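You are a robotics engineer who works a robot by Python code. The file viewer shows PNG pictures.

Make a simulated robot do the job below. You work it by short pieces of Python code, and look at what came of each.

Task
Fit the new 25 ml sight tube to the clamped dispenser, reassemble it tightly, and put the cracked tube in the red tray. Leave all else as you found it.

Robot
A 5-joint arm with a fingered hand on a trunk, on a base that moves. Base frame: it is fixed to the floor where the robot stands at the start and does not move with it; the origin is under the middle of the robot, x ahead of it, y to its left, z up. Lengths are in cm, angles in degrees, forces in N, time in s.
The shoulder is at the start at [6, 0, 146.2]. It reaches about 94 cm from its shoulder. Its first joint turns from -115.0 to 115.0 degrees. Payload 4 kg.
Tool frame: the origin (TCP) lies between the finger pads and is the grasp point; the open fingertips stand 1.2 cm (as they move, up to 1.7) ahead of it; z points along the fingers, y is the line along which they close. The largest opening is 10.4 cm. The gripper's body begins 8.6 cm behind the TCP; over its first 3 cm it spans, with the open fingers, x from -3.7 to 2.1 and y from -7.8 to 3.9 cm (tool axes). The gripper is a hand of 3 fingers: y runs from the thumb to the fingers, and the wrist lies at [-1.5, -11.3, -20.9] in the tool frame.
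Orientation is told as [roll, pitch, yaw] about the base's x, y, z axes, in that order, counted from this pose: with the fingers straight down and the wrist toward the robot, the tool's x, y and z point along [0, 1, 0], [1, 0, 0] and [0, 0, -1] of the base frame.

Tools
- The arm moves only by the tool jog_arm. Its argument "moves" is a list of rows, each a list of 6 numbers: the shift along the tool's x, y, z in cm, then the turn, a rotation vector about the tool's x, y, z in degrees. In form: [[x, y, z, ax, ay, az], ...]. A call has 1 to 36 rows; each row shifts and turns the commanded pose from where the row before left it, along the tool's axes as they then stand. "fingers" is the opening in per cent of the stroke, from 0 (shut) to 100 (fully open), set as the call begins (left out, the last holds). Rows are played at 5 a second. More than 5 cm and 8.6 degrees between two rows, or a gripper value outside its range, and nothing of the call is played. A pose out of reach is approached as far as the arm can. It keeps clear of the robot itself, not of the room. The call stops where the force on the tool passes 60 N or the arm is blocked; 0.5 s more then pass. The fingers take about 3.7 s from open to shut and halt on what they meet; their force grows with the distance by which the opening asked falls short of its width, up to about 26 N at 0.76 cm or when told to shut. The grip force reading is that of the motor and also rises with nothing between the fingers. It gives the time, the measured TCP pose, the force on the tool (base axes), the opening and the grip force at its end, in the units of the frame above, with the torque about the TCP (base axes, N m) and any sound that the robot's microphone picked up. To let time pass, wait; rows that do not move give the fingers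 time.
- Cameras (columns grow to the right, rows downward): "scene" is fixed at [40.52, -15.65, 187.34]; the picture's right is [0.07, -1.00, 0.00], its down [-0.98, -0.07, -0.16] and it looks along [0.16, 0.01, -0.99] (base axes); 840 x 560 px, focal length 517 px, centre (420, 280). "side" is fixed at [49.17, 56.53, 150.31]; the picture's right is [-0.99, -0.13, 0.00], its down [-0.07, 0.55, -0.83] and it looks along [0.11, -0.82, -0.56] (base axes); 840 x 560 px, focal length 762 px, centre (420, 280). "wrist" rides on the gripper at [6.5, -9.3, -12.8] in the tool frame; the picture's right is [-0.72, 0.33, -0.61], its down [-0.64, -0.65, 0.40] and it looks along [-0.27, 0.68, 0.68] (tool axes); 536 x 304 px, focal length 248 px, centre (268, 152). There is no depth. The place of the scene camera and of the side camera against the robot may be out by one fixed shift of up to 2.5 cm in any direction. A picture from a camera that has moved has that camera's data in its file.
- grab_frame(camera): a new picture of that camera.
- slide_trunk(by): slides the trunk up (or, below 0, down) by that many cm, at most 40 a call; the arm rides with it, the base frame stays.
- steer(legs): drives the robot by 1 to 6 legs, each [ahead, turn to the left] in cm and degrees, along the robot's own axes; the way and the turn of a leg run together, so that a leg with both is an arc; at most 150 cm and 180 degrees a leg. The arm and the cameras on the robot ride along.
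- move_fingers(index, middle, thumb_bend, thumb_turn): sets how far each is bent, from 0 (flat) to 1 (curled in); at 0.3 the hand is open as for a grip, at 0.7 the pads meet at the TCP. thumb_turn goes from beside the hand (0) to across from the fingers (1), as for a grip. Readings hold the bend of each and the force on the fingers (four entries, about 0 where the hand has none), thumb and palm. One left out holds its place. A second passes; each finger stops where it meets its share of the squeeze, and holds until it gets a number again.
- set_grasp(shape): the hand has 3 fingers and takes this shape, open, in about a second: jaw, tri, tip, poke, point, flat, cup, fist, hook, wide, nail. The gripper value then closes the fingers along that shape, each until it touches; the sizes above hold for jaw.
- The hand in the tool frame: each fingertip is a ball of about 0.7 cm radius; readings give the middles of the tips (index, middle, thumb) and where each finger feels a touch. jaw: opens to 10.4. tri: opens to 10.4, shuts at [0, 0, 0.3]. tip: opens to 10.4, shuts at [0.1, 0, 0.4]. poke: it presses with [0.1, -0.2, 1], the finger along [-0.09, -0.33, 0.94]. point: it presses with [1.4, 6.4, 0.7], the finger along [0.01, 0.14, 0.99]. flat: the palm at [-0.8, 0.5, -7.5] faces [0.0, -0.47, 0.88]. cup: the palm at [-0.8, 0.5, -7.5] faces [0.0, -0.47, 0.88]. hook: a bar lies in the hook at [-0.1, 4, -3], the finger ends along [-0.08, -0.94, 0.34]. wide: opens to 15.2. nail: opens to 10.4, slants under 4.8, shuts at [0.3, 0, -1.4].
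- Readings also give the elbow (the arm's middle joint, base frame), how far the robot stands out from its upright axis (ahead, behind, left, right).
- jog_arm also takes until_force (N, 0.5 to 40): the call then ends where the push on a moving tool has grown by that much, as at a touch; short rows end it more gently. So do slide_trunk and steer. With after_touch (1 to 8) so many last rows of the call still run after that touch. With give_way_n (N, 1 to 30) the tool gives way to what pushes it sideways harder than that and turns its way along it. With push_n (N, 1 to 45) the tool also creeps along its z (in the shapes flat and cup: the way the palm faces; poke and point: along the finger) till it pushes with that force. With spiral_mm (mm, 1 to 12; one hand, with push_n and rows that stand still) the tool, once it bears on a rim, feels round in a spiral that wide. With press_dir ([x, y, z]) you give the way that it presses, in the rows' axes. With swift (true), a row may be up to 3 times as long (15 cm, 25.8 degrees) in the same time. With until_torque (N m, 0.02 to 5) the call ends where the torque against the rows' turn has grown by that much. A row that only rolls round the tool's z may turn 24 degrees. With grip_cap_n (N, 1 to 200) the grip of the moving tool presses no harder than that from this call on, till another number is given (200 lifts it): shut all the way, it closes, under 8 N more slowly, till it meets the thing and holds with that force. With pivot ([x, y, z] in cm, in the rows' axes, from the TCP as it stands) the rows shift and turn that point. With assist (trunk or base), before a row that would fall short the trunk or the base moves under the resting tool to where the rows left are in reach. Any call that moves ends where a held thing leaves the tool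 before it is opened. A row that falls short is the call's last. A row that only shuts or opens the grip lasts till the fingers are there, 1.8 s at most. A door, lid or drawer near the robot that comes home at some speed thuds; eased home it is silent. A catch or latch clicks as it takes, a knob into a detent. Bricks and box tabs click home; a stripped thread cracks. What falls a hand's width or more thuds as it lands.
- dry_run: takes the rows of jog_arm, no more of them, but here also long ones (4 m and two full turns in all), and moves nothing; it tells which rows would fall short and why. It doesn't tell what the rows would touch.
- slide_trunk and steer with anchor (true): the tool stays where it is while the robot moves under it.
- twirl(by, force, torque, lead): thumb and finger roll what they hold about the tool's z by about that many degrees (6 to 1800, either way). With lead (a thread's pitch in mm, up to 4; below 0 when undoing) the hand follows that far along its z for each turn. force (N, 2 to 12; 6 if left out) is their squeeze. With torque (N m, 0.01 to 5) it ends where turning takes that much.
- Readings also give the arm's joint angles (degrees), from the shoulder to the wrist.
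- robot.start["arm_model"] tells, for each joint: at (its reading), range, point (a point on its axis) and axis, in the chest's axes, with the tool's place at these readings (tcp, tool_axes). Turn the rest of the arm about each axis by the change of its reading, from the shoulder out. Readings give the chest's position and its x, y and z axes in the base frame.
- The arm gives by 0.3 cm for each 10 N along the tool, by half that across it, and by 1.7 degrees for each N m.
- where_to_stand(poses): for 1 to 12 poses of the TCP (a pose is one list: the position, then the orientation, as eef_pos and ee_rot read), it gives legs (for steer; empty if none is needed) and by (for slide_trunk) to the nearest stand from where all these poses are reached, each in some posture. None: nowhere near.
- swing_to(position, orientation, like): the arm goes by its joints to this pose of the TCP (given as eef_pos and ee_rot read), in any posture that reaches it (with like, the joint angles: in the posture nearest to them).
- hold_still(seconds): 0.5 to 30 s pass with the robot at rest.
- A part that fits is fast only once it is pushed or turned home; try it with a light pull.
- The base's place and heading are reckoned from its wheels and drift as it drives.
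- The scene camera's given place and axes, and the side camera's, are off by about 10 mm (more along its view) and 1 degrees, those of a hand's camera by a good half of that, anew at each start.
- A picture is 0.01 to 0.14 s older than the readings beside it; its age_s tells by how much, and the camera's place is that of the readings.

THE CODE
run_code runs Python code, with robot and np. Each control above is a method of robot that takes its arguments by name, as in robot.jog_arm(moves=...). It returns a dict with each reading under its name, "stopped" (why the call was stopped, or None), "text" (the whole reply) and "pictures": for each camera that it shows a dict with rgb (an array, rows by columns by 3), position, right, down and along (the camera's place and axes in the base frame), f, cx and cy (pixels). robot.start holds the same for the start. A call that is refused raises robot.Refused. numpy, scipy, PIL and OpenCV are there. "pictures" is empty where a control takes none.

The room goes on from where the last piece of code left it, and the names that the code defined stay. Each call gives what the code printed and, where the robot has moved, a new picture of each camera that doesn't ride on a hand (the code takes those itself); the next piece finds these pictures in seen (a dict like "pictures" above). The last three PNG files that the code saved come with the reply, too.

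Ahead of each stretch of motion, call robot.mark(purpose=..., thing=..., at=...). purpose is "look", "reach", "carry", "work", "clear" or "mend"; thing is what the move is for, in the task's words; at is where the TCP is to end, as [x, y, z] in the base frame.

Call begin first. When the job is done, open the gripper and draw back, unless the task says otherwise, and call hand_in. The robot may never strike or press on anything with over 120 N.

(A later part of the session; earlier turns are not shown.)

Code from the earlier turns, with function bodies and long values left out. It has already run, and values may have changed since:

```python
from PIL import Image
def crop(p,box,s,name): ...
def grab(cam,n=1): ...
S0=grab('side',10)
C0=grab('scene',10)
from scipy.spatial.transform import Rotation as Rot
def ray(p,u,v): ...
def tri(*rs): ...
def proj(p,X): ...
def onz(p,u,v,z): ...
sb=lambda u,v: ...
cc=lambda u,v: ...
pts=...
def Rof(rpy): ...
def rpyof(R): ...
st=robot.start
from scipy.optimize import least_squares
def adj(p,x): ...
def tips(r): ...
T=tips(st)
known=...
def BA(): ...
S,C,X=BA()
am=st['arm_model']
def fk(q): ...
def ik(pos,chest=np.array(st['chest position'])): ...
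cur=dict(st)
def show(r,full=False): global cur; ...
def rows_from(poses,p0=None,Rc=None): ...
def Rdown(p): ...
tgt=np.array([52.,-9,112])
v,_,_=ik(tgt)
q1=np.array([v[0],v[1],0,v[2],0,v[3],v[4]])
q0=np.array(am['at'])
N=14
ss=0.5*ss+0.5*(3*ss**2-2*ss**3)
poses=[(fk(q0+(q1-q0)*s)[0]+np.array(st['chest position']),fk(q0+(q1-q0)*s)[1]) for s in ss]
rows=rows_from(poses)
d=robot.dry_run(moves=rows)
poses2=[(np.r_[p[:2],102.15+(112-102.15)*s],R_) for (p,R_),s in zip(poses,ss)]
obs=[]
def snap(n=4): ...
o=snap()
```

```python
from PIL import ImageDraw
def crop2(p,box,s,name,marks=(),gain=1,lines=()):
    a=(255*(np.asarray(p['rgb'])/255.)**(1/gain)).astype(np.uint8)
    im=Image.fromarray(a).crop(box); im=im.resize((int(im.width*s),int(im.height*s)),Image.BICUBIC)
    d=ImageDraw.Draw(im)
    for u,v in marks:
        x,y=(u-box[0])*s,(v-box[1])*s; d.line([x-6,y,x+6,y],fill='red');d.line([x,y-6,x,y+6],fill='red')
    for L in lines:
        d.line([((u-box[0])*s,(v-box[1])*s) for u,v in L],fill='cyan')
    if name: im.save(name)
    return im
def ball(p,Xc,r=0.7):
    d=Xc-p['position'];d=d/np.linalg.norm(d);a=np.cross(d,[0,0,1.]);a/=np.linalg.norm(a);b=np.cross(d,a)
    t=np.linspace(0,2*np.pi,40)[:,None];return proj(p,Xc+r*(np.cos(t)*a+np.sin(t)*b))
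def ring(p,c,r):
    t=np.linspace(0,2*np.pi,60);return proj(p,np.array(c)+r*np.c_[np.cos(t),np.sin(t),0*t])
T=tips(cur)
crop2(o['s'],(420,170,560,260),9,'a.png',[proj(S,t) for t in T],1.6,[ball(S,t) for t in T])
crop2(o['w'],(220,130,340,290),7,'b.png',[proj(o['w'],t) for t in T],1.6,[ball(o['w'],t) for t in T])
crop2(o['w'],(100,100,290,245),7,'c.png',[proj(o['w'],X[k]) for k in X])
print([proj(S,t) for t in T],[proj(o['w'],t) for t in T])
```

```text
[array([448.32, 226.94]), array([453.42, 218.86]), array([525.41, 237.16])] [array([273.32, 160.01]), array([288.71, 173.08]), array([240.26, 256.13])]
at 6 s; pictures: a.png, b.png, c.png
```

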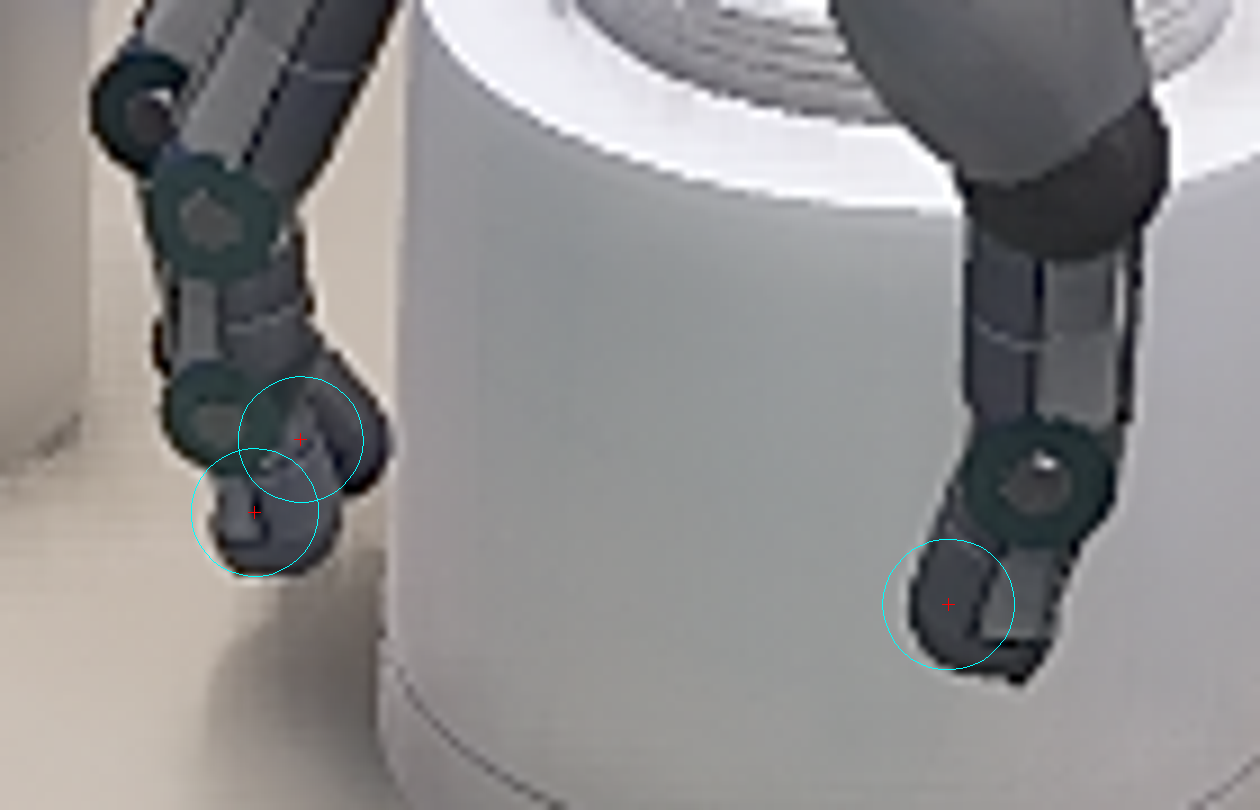

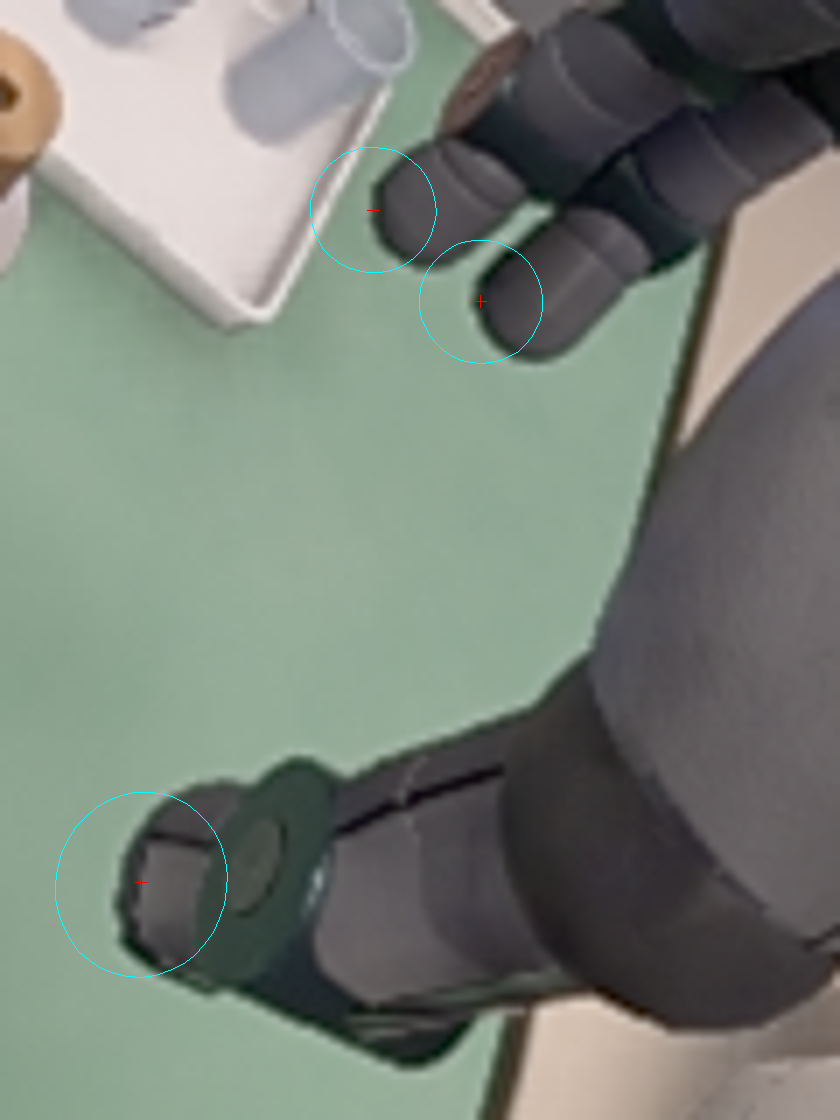

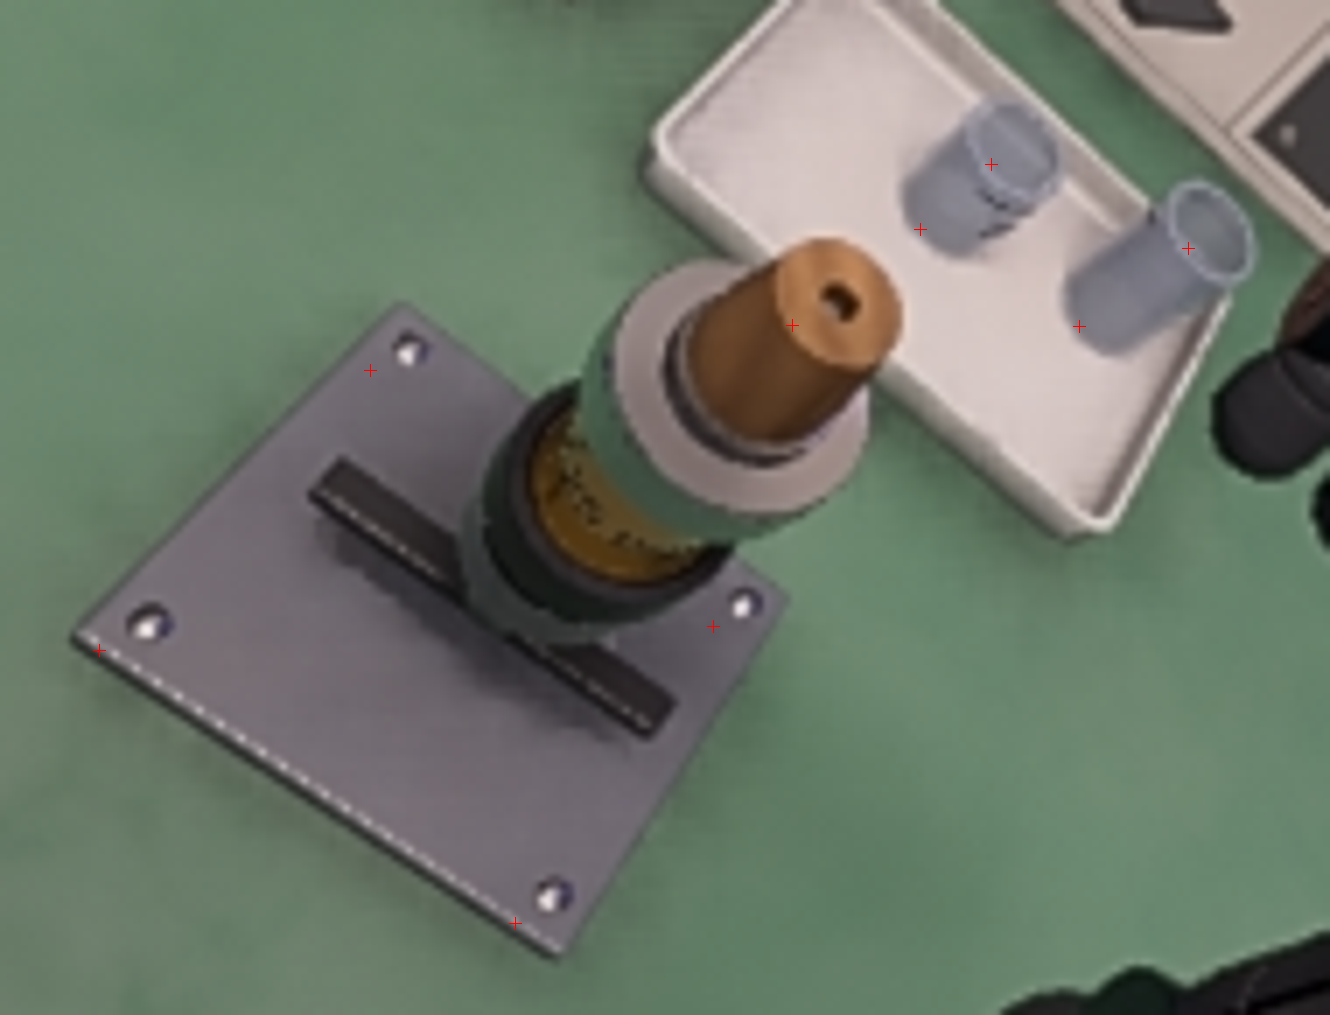

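```python
def wadj(o,x):
    R=Rof(o['r']['ee_rot']); return adj(o['w'],np.r_[R@x[:3],R@x[3:6]])
T=tips(obs[0]['r'])
known=[(c,a,b,sg*1.5) for c,a,b,sg in known[:5]]
known+=[('s',T[0],(450.8,226.9),.7),('s',T[1],(456.4,218.4),.7),('s',T[2],(528.3,237.3),.7),(0,T[0],(281.9,159.3),.5),(0,T[1],(296.6,172.9),.5),(0,T[2],(250.3,254),1.5)]
wc=lambda u,v:(100+u/7,100+v/7)
wobs=[(0,'corktop',wc(839,302)),(0,'screwFL',wc(410,348)),(0,'screwNL',wc(150,623)),(0,'screwNR',wc(552,895)),(0,'screwFR',wc(744,604)),(0,'short',wc(1012,151)),(0,'tall',wc(1211,233)),(0,'cardL',(553/3,113/3))]
def BA():
    global S,C,X,WX
    names=list(pts); X0=np.concatenate([tri(ray(S,*pts[k][0]),ray(C,*pts[k][1]))[0] for k in names])
    def f(x):
        sh=x[12:15]
        cams={'s':adj(S0,x[:6]+np.r_[sh,0,0,0]),'c':adj(C0,x[6:12]+np.r_[sh,0,0,0])}
        for i,o in enumerate(obs): cams[i]=wadj(o,x[15:21])
        X=dict(zip(names,x[21:].reshape(-1,3)))
        r=[x[:3]/0.8,x[3:6]/0.7,x[6:9]/0.8,x[9:12]/0.7,sh/1.3,x[15:18]/0.45,x[18:21]/0.45]
        for k in names: r+= [(proj(cams['s'],X[k])-pts[k][0])/0.6,(proj(cams['c'],X[k])-pts[k][1])/0.6]
        for cam,Xk,uv,sg in known: r.append((proj(cams[cam],Xk)-uv)/sg)
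        for i,k,uv in wobs: r.append((proj(cams[i],X[k])-uv)/0.5)
        zs=np.array([X[k][2] for k in names if k.startswith('screw')]); r.append((zs-zs.mean())/0.03)
        r.append([(X['cardL'][2]-X['cardR'][2])/0.1,(X['tablecorner'][2]-X['cardR'][2])/0.5])
        return np.concatenate(r)
    o=least_squares(f,np.r_[np.zeros(21),X0]);x=o.x
    print('cost',o.cost,x[:21])
    sh=np.r_[x[12:15],0,0,0]
    S,C,X,WX=adj(S0,x[:6]+sh),adj(C0,x[6:12]+sh),dict(zip(names,x[21:].reshape(-1,3))),x[15:21]
    sd=np.sqrt(np.diag(np.linalg.inv(o.jac.T@o.jac)))[21:].reshape(-1,3)
    for k,s in zip(X,sd): print(k,X[k],s)
BA()
AX=X['corktop'][:2].copy(); zt=X['corktop'][2]
def rings(p,L,ax=None): return [ring(p,np.r_[AX if ax is None else ax,z],r) for z,r in L]
L=[(zt,1.1),(zt-3,1.4),(zt-3.6,2.3),(zt-5.1,2.3),(zt-8.3,2.25)]
crop2(S0,(350,285,450,425),8,'a.png',lines=rings(S,L))
crop2(obs[0]['w'],(150,120,250,200),12,'b.png',lines=rings(wadj(obs[0],WX),L))
```

```text
cost 9.24614889169844 [-0.09  0.34  0.42 -0.02  0.21  0.06  0.56 -0.47 -0.79 -0.59 -0.56 -0.36  1.26 -0.34 -0.98  0.59 -0.35  0.08  0.54 -0.19 -0.07]
corktop [ 60.27  -6.38 103.74] [0.09 0.1  0.12]
screwFL [66.19 -2.56 85.9 ] [0.16 0.17 0.24]
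screwNL [57.9  -0.79 85.9 ] [0.12 0.15 0.24]
screwNR [ 55.8  -10.54  85.9 ] [0.12 0.17 0.24]
screwFR [ 64.04 -12.35  85.9 ] [0.16 0.19 0.24]
tall [ 79.27 -20.46  91.  ] [0.24 0.23 0.27]
short [ 79.31 -14.25  89.33] [0.24 0.21 0.27]
shortb [ 79.26 -14.3   85.32] [0.26 0.24 0.32]
tallb [ 79.23 -20.43  85.35] [0.27 0.26 0.33]
cardR [ 85.78 -37.01  85.4 ] [0.35 0.35 0.34]
cardL [94.67  4.12 85.4 ] [0.35 0.24 0.33]
tablecorner [ 37.71 -30.93  85.37] [0.14 0.26 0.3 ]
at 6 s; pictures: a.png, b.png
```

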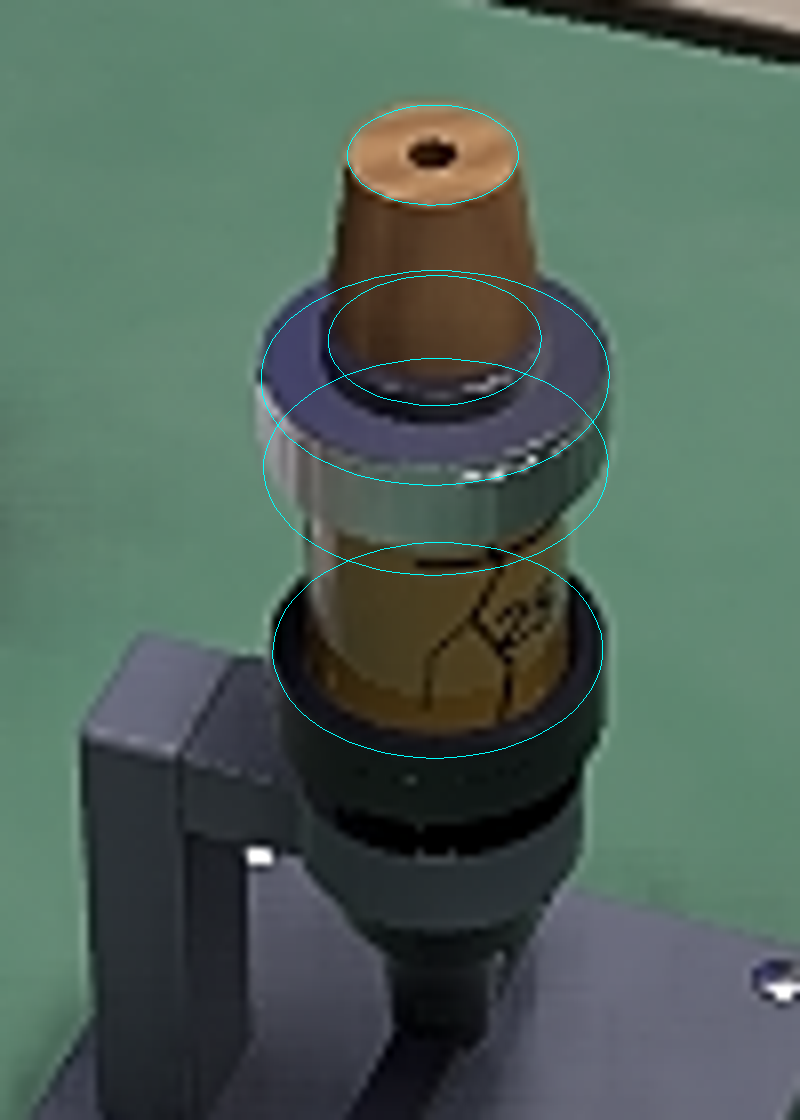

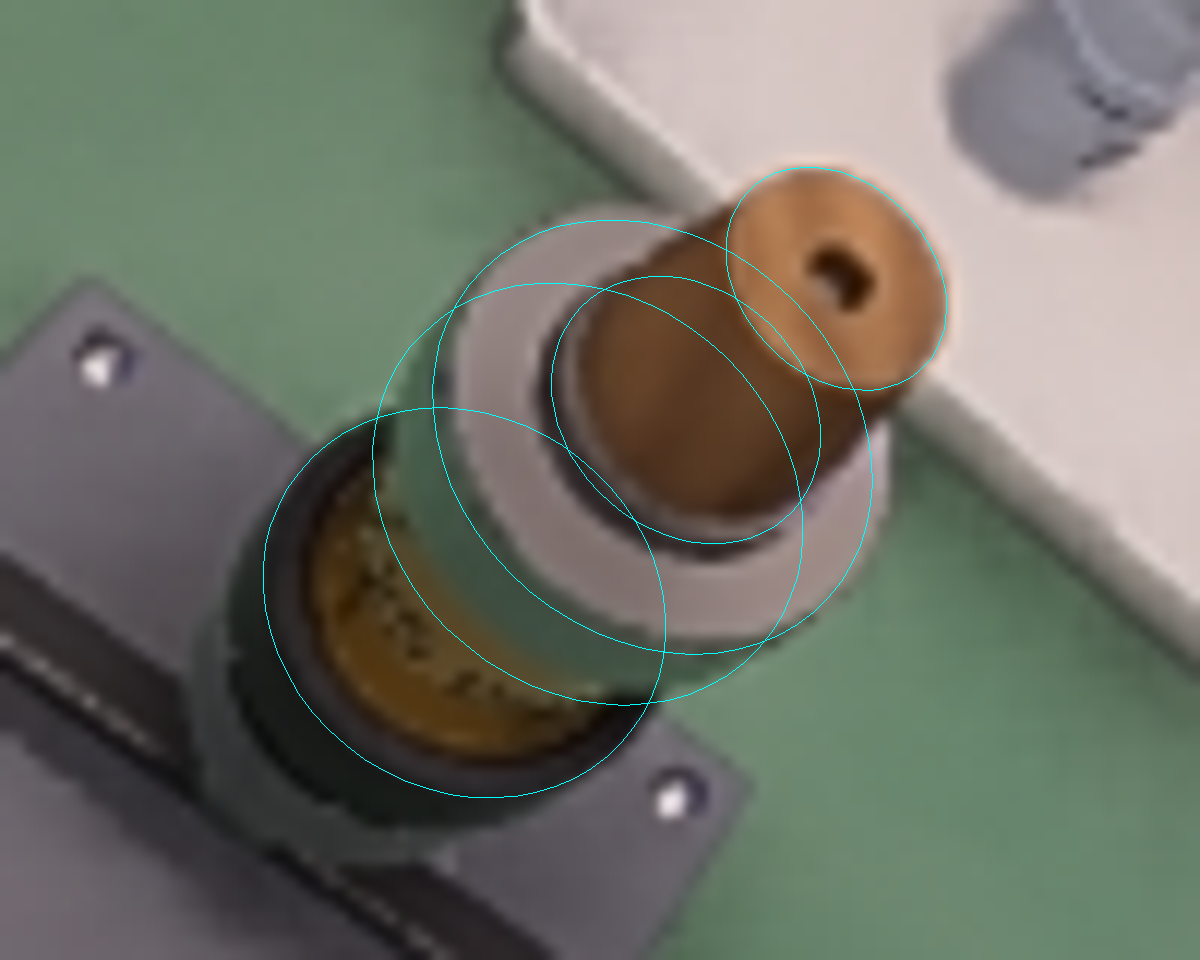

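```python
def path(wps,step=3.0,blend=2.5,ease=True):
    P=[np.array(cur['eef_pos'],float)]+[np.array(w,float) for w in wps]
    D=[P[0]]
    for i in range(1,len(P)-1):
        a,b,c=P[i-1],P[i],P[i+1]
        la,lc=np.linalg.norm(a-b),np.linalg.norm(c-b)
        s=b+(a-b)/la*min(blend,la/2);e=b+(c-b)/lc*min(blend,lc/2)
        D+=[(1-t)**2*s+2*t*(1-t)*b+t*t*e for t in np.linspace(0,1,12)]
    D=np.array(D+[P[-1]]);L=np.r_[0,np.cumsum(np.linalg.norm(np.diff(D,axis=0),axis=1))]
    n=max(1,int(np.ceil(L[-1]/step*(1.35 if ease else 1))));s=np.linspace(0,1,n+1)[1:]
    if ease: s=0.3*s+0.7*(3*s**2-2*s**3)
    return [np.array([np.interp(t*L[-1],L,D[:,k]) for k in range(3)]) for t in s]
def go(*wps,step=3.0,blend=2.5,ease=True,full=False,dry=False,**kw):
    rows=rows_from([(p,Rdown(p)) for p in path(wps,step,blend,ease)])
    if dry: print(robot.dry_run(moves=rows)['text']);return
    return show(robot.jog_arm(moves=rows,**kw),full)
def tcp_for(xy,z,off=(-0.25,0)):
    p=np.r_[xy[:2],z]; return p-Rdown(p)@np.r_[off[:2],0]
Z6=[0,0,0,0,0,0]
def view(o,Xc,L=None,ax=None,hs=70,hw=75,gain=1.3,balls=False):
    W=wadj(o,WX);T=tips(o['r'])
    for p,img,h,nm in((S,o['s'],hs,'a.png'),(W,o['w'],hw,'b.png')):
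        u,v=proj(p,Xc).astype(int);box=(int(u-h),int(v-h),int(u+h),int(v+h));s=int(round(500/h))
        print(nm,box,s)
        crop2(img,box,s,nm,gain=gain,lines=(rings(p,L,ax) if L else [])+([ball(p,t) for t in T] if balls else []))
g=tcp_for(AX,102.5)
robot.mark(purpose='reach',thing='cork',at=g.tolist())
go(g+[0,0,6],g,step=2.5,full=True)
o=snap();view(o,np.r_[AX,102],[(zt,1.1),(101.1,1.35)],balls=True)
```

```text
clock: 8.3
eef_pos: [60.37, -6.13, 102.28]
ee_rot: [0.0, 0.1, -8.2]
ft_force: [0.6, 0.5, -0.8]
moment: [0.02, -0.03, -0.02]
width: 6.37
gripper_force: 0.0
shape: jaw
bend: [0.46, 0.46, 0.45, 1.0]
finger forces: [0.0, 0.0, 0.0, 0.0, 0.0, 0.1]
fingertips: [[0.58, 3.76, 0.38], [-1.11, 3.79, 0.36], [-0.05, -3.87, 0.3]]
joint angles: [8.1, 62.0, 0.0, 105.0, 0.0, -24.0, 0.1]
elbow: [37.68, -4.48, 157.2]
joints allow a turn about the tool's z of: [0.0, 0.0]
trunk travel left (down, up): [-95.8, 3.2]
robot x, y, heading: [0.08, -0.07, -0.2]
stands out: [67.2, 28.6, 32.6, 32.6]
chest position: [-0.03, -0.01, 144.5]
chest axes: [[1.0, 0.0, 0.0], [0.0, 1.0, 0.0], [0.0, 0.0, 1.0]]
obs 1
a.png (334, 247, 474, 387) 7
b.png (197, 128, 347, 278) 7
at 8 s; pictures: scene, side, a.png, b.png
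```

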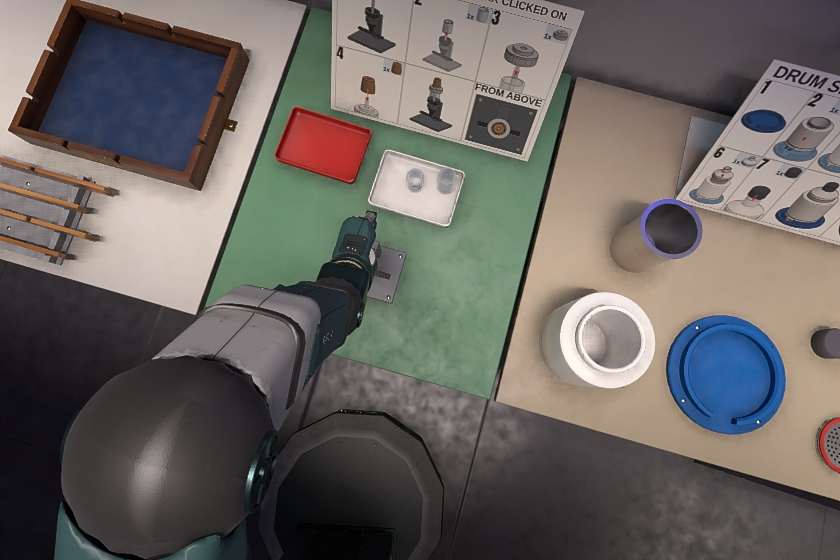

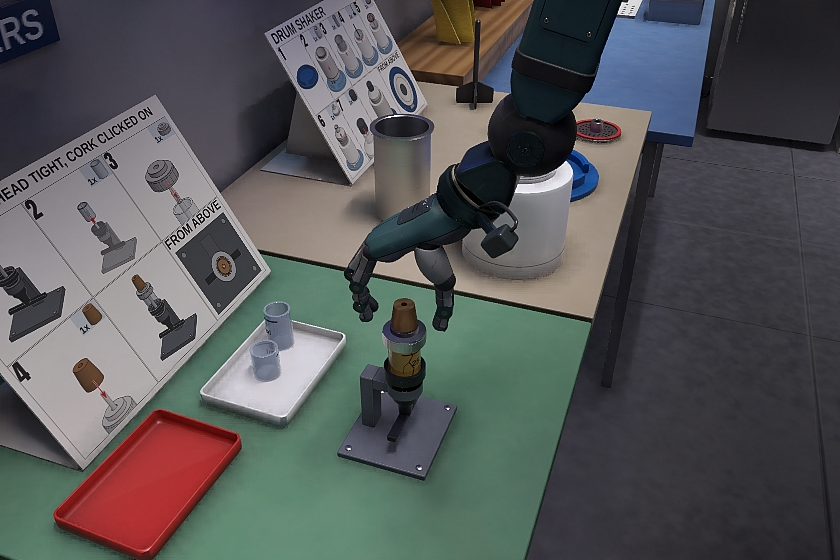

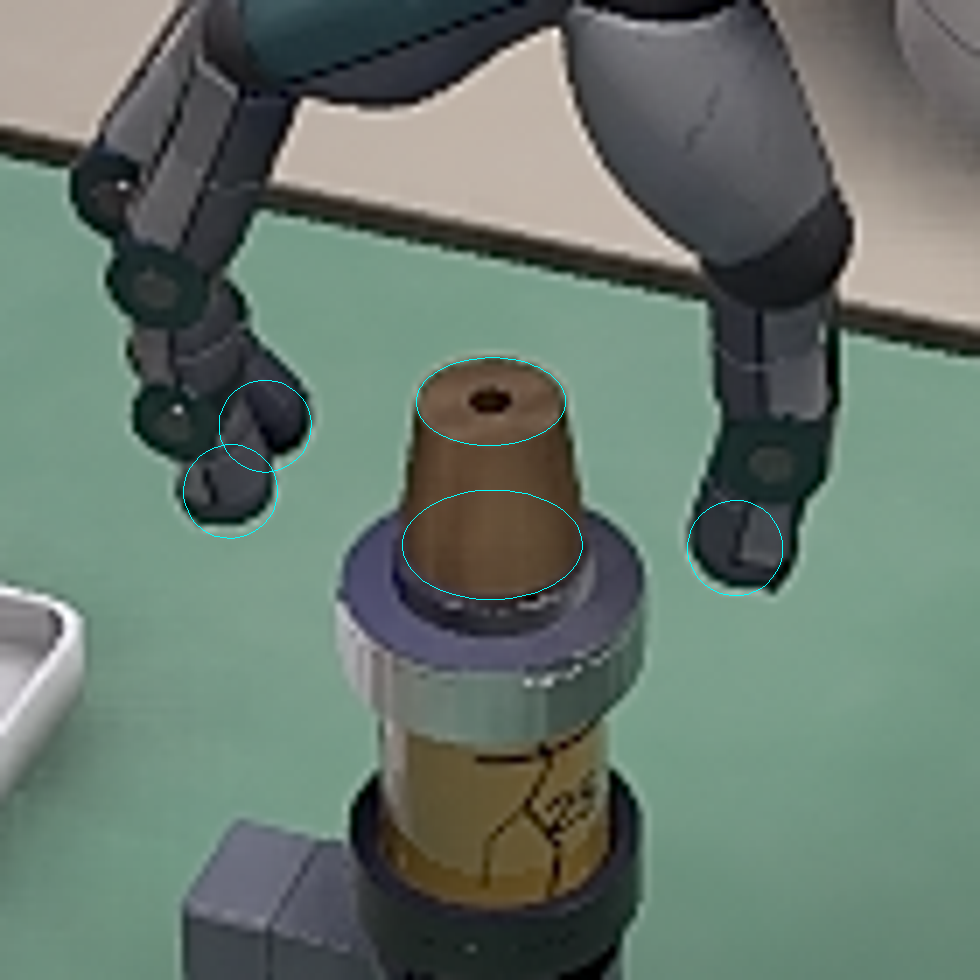

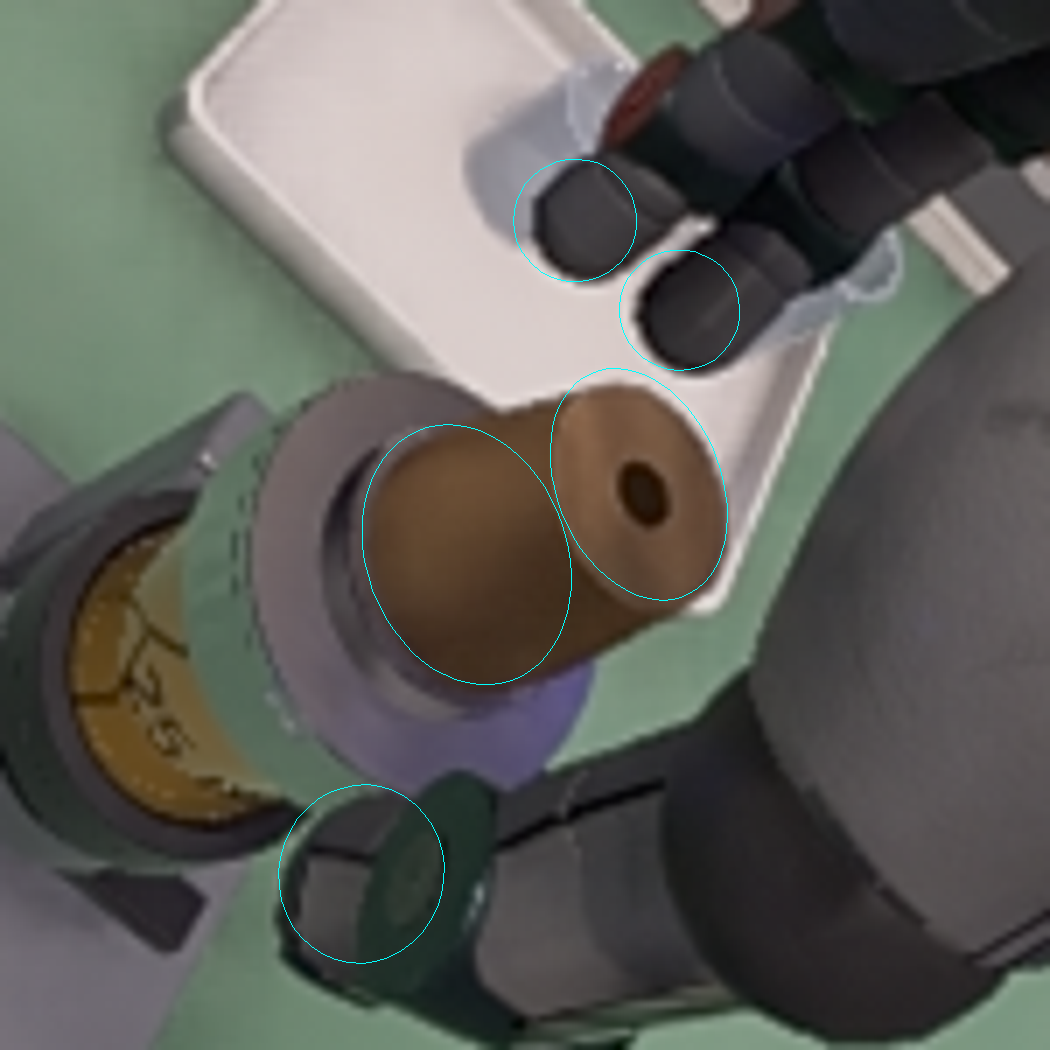

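```python
for o_ in obs: print(o_['r']['eef_pos'],fk(o_['r']['joint angles'])[0]+o_['r']['chest position'])
robot.mark(purpose='reach',thing='cork',at=g.tolist())
r=show(robot.jog_arm(moves=[Z6]*3,fingers=0,grip_cap_n=22),True)
o=snap();view(o,np.r_[AX,102],[(zt,1.1),(101.1,1.35)],balls=True)
```

```text
[52.07, -8.8, 112.14] [ 52.07  -8.85 112.16]
[60.37, -6.13, 102.28] [ 60.32  -6.22 102.5 ]
clock: 10.8
eef_pos: [60.42, -6.17, 102.28]
ee_rot: [0.1, 0.1, -8.3]
ft_force: [2.4, 0.0, 0.2]
mean force: [0.73, 0.03, 0.07]
moment: [-0.02, -0.03, -0.07]
width: 1.45
gripper_force: 21.6
shape: jaw
bend: [0.65, 0.65, 0.62, 1.0]
finger forces: [13.3, 7.4, 0.1, 0.0, 18.8, 0.1]
fingertips: [[0.86, 1.31, 0.44], [-1.08, 1.4, 0.37], [0.12, -1.77, 0.26]]
touch: [[0.81, 0.9, 0.54], [-0.96, 1.09, 0.35], [-0.09, -1.32, 0.3]]
joint angles: [8.1, 62.0, 0.0, 105.0, 0.0, -24.1, 0.1]
elbow: [37.68, -4.48, 157.2]
joints allow a turn about the tool's z of: [0.0, 0.0]
trunk travel left (down, up): [-95.8, 3.2]
robot x, y, heading: [0.08, -0.07, -0.2]
stands out: [65.7, 28.6, 32.6, 32.6]
chest position: [0.02, -0.01, 144.5]
chest axes: [[1.0, 0.0, -0.0004], [0.0, 1.0, -0.0001], [0.0004, 0.0001, 1.0]]
obs 2
a.png (334, 247, 474, 387) 7
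b.png (196, 129, 346, 279) 7
at 11 s; pictures: scene, side, a.png, b.png
```

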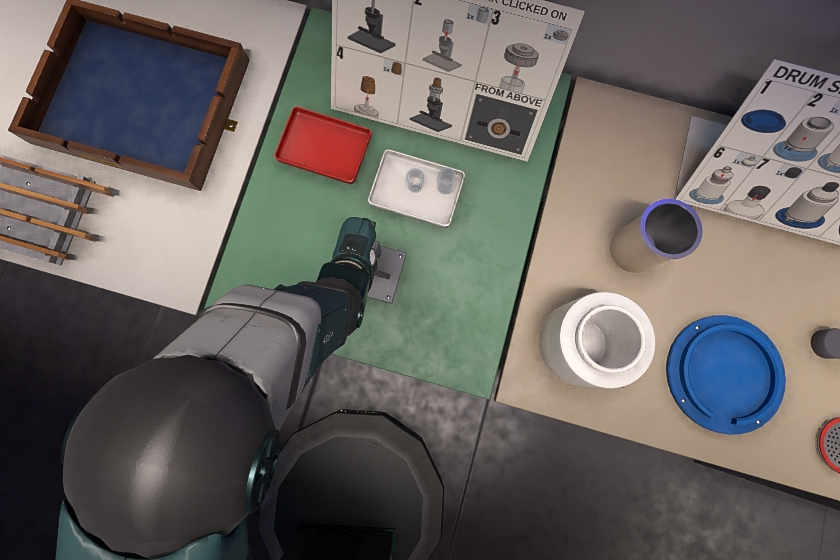

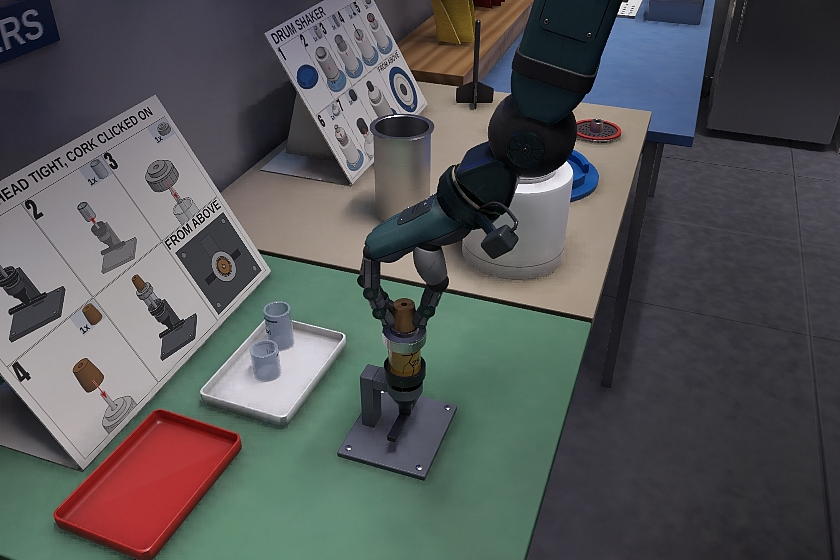

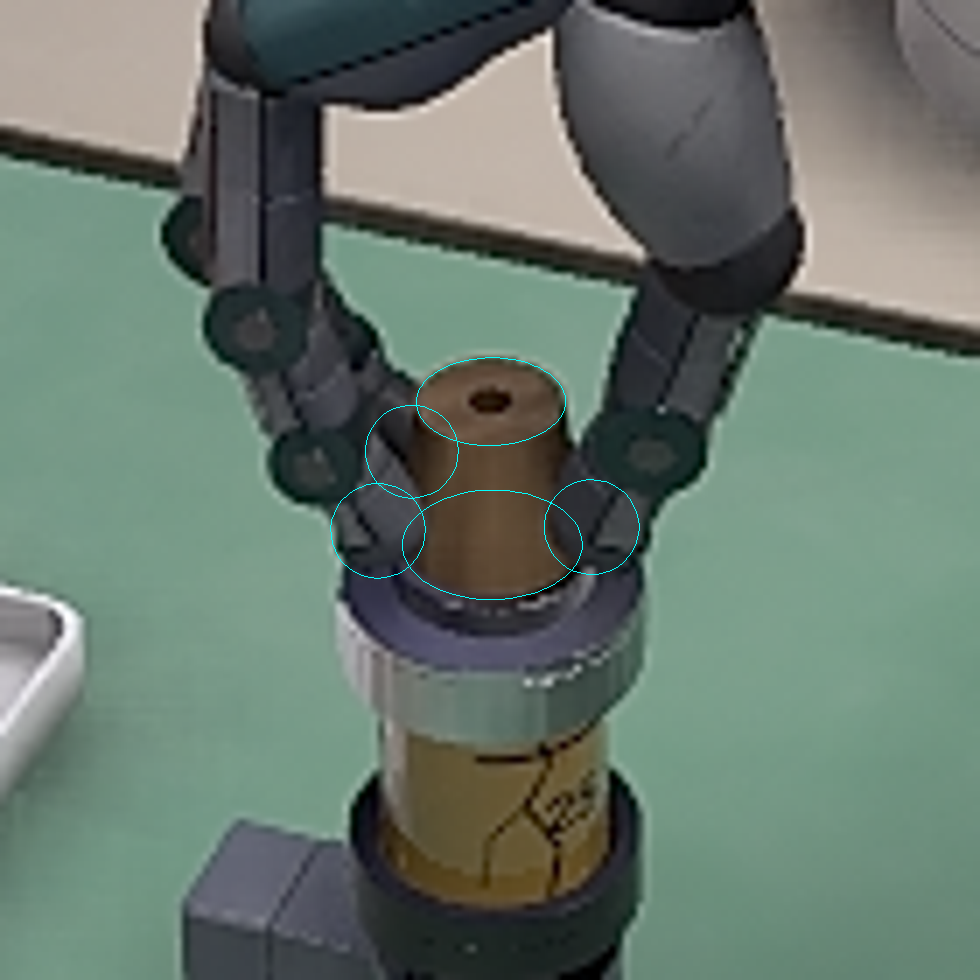

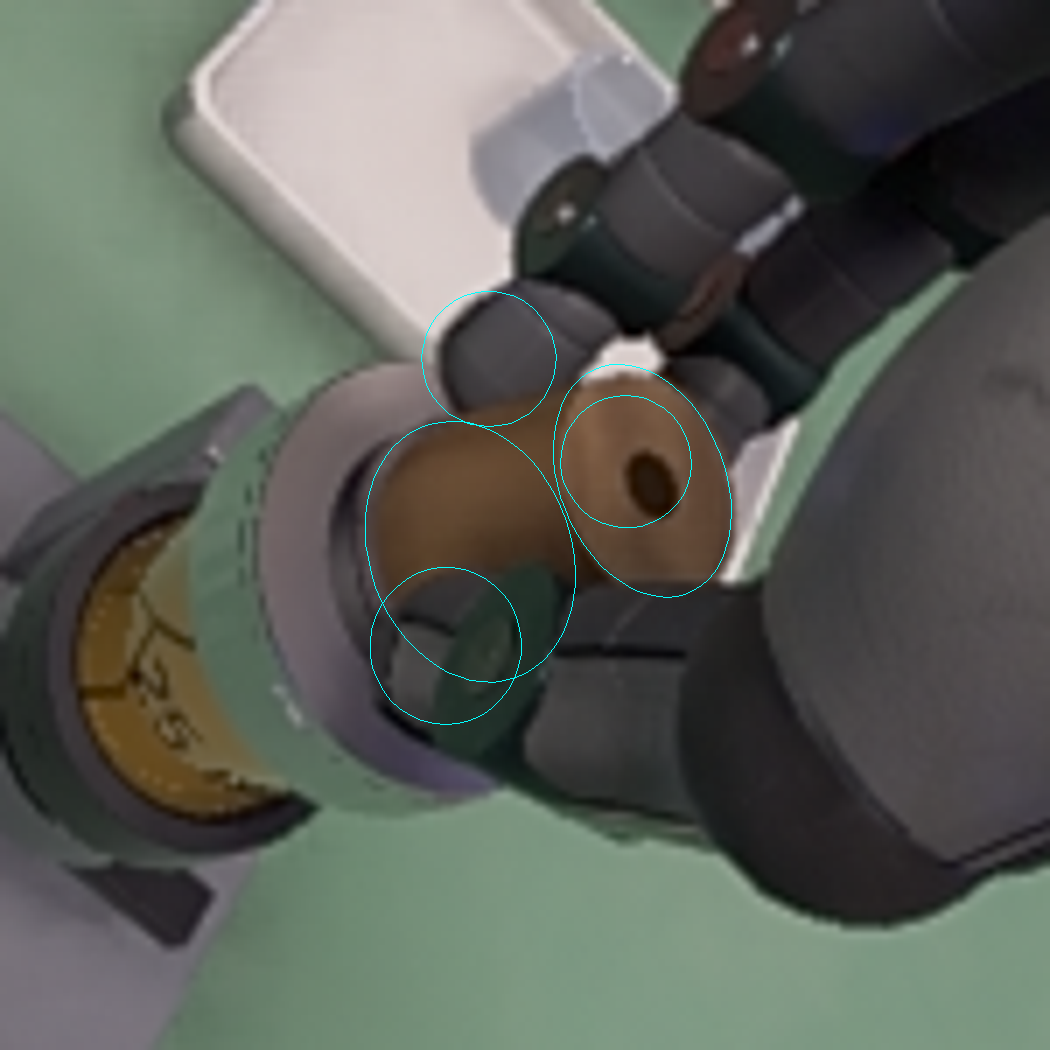

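```python
for o_ in obs:
    R=Rof(o_['r']['ee_rot']);print(R.T@(o_['w']['position']-o_['r']['eef_pos']),(R.T@o_['w']['along']).round(4).tolist(),(R.T@o_['w']['right']).round(4).tolist())
cork_grip=dict(cur)
robot.mark(purpose='work',thing='cork',at=(g+[0,0,4]).tolist())
r=show(robot.jog_arm(moves=[[0,0,-0.25,0,0,0]]*6+[[0,0,-0.5,0,0,0]]*5,until_force=35),True)
o=snap();view(o,np.r_[AX,103],[(101.1,1.5)],balls=False)
```

```text
[  6.44  -9.17 -12.77] [-0.2671, 0.6828, 0.68] [-0.719, 0.3287, -0.6125]
[  6.33  -9.21 -12.92] [-0.2674, 0.6843, 0.6784] [-0.7202, 0.3258, -0.6126]
[  6.36  -9.22 -12.9 ] [-0.2681, 0.6853, 0.6771] [-0.7196, 0.3248, -0.6138]
clock: 13.4
eef_pos: [60.39, -6.06, 106.35]
ee_rot: [0.1, 0.2, -8.3]
ft_force: [0.3, 0.4, 0.7]
moment: [0.01, 0.01, 0.05]
width: 0.17
gripper_force: 0.2
shape: jaw
bend: [0.71, 0.7, 0.68, 1.0]
finger forces: [0.0, 0.0, 0.0, 0.0, 0.0, 0.0]
fingertips: [[0.6, 0.53, 0.35], [-1.13, 0.55, 0.33], [0.03, -0.79, 0.19]]
joint angles: [8.1, 55.7, 0.0, 108.7, 0.0, -21.3, 0.1]
elbow: [35.75, -4.13, 160.55]
joints allow a turn about the tool's z of: [0.0, 0.0]
trunk travel left (down, up): [-95.8, 3.2]
robot x, y, heading: [0.08, -0.07, -0.2]
stands out: [65.0, 28.6, 32.6, 32.6]
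chest position: [-0.05, -0.04, 144.5]
chest axes: [[1.0, -0.0003, 0.0001], [0.0003, 1.0, 0.0001], [-0.0001, -0.0001, 1.0]]
heard: pop, thud
stopped in row 11: the held thing left the tool; the commanded pose is now the measured one
obs 3
a.png (334, 240, 474, 380) 7
b.png (173, 138, 323, 288) 7
at 14 s; pictures: scene, side, a.png, b.png
```

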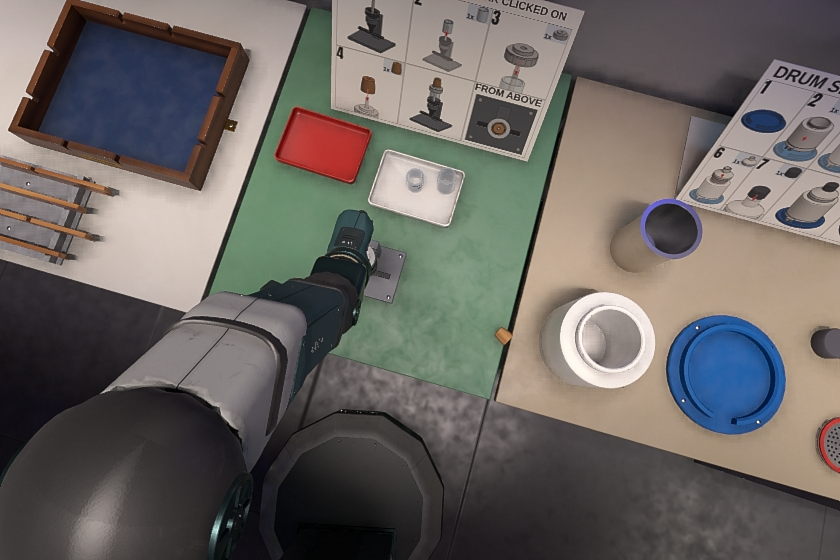

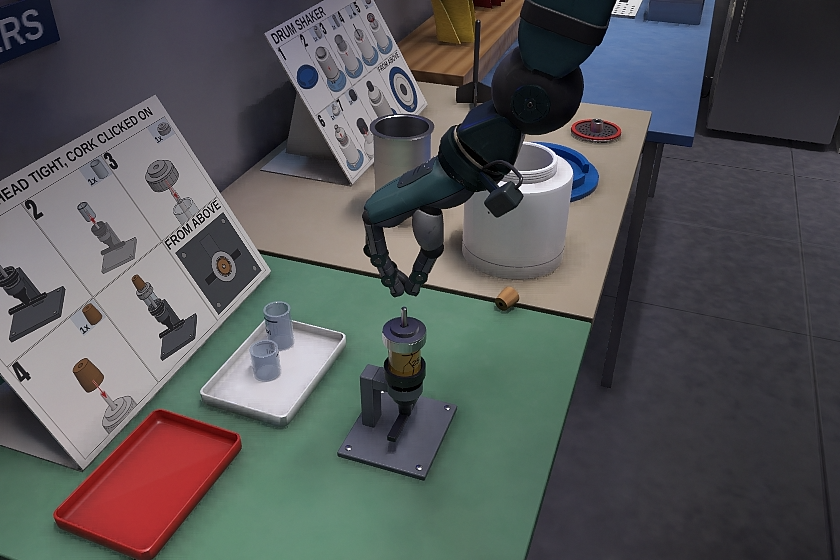

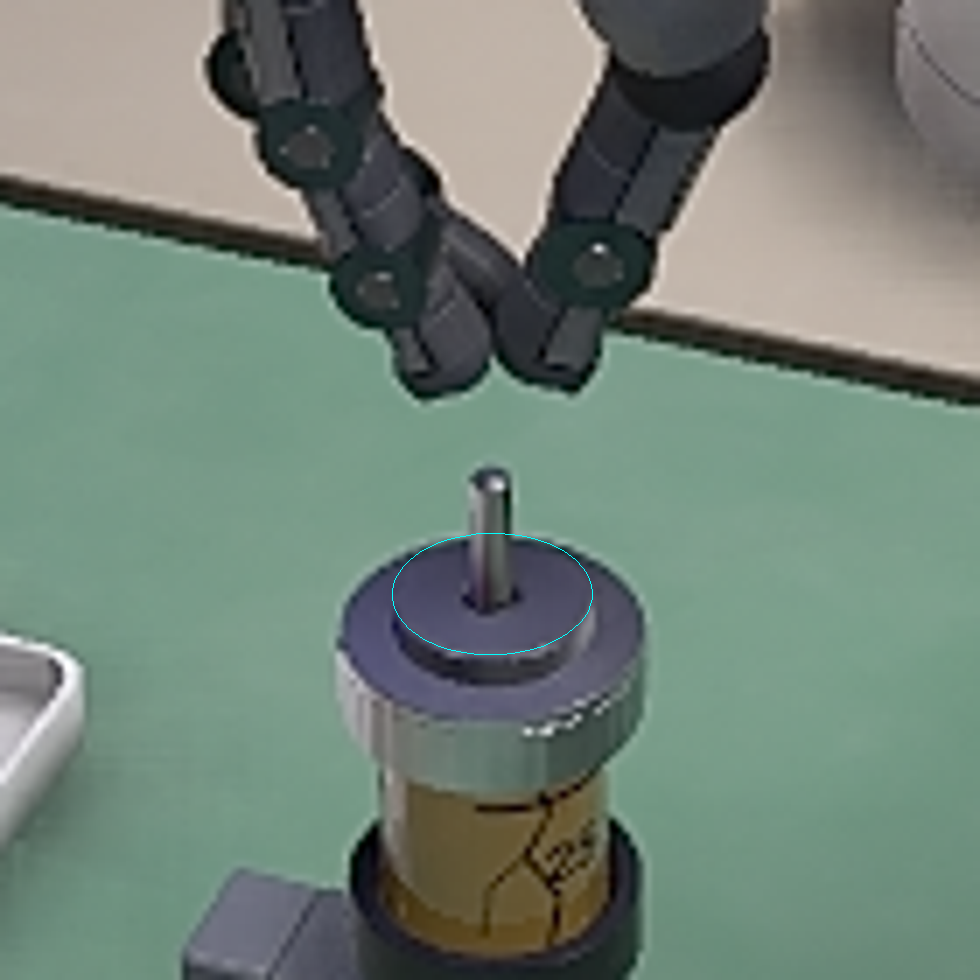

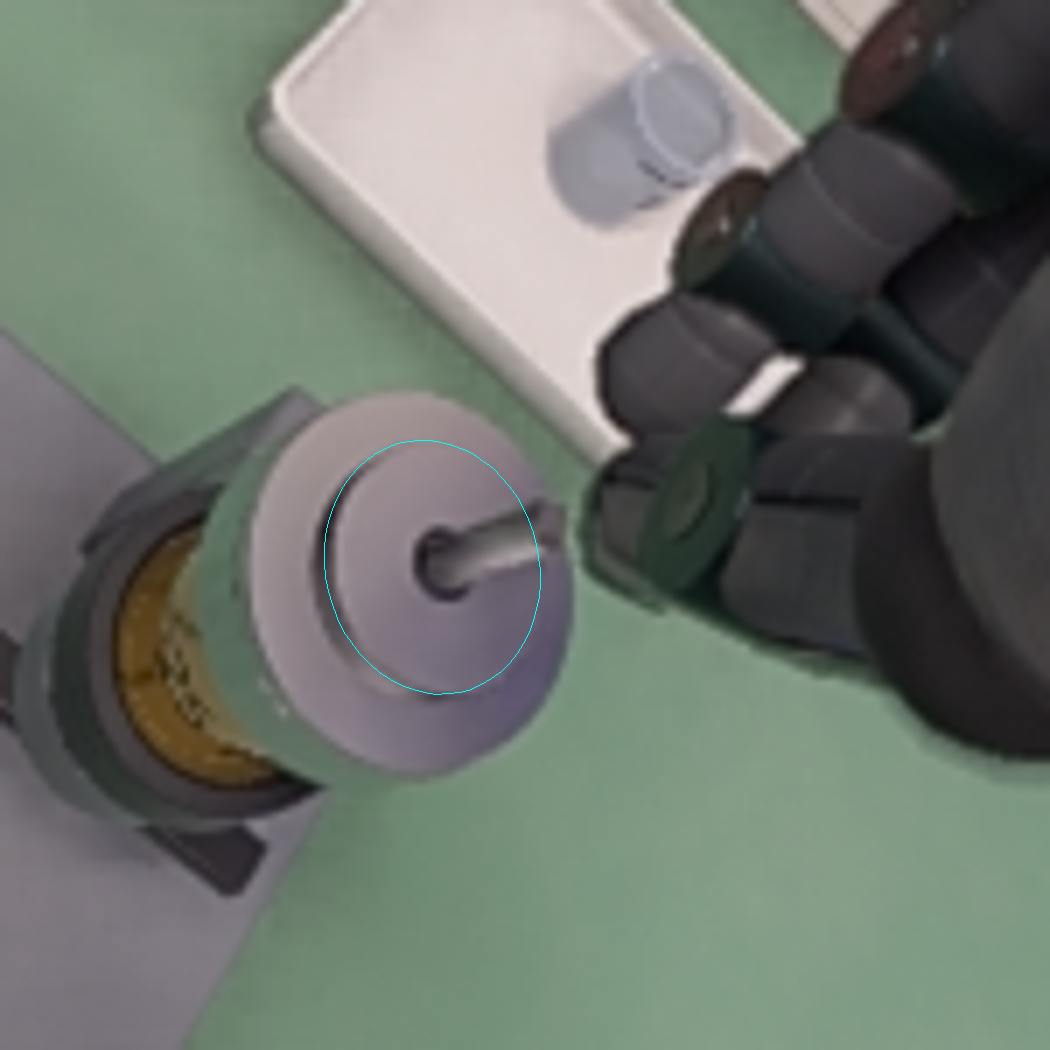

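```python
s1=grab('side',6);c1=grab('scene',6);w1=grab('wrist',4)
crop2(s1,(480,275,540,325),16,'a.png');crop2(c1,(480,312,528,360),18,'b.png');crop2(w1,(0,0,536,304),3,'c.png')
```

```text
at 14 s; pictures: a.png, b.png, c.png
```

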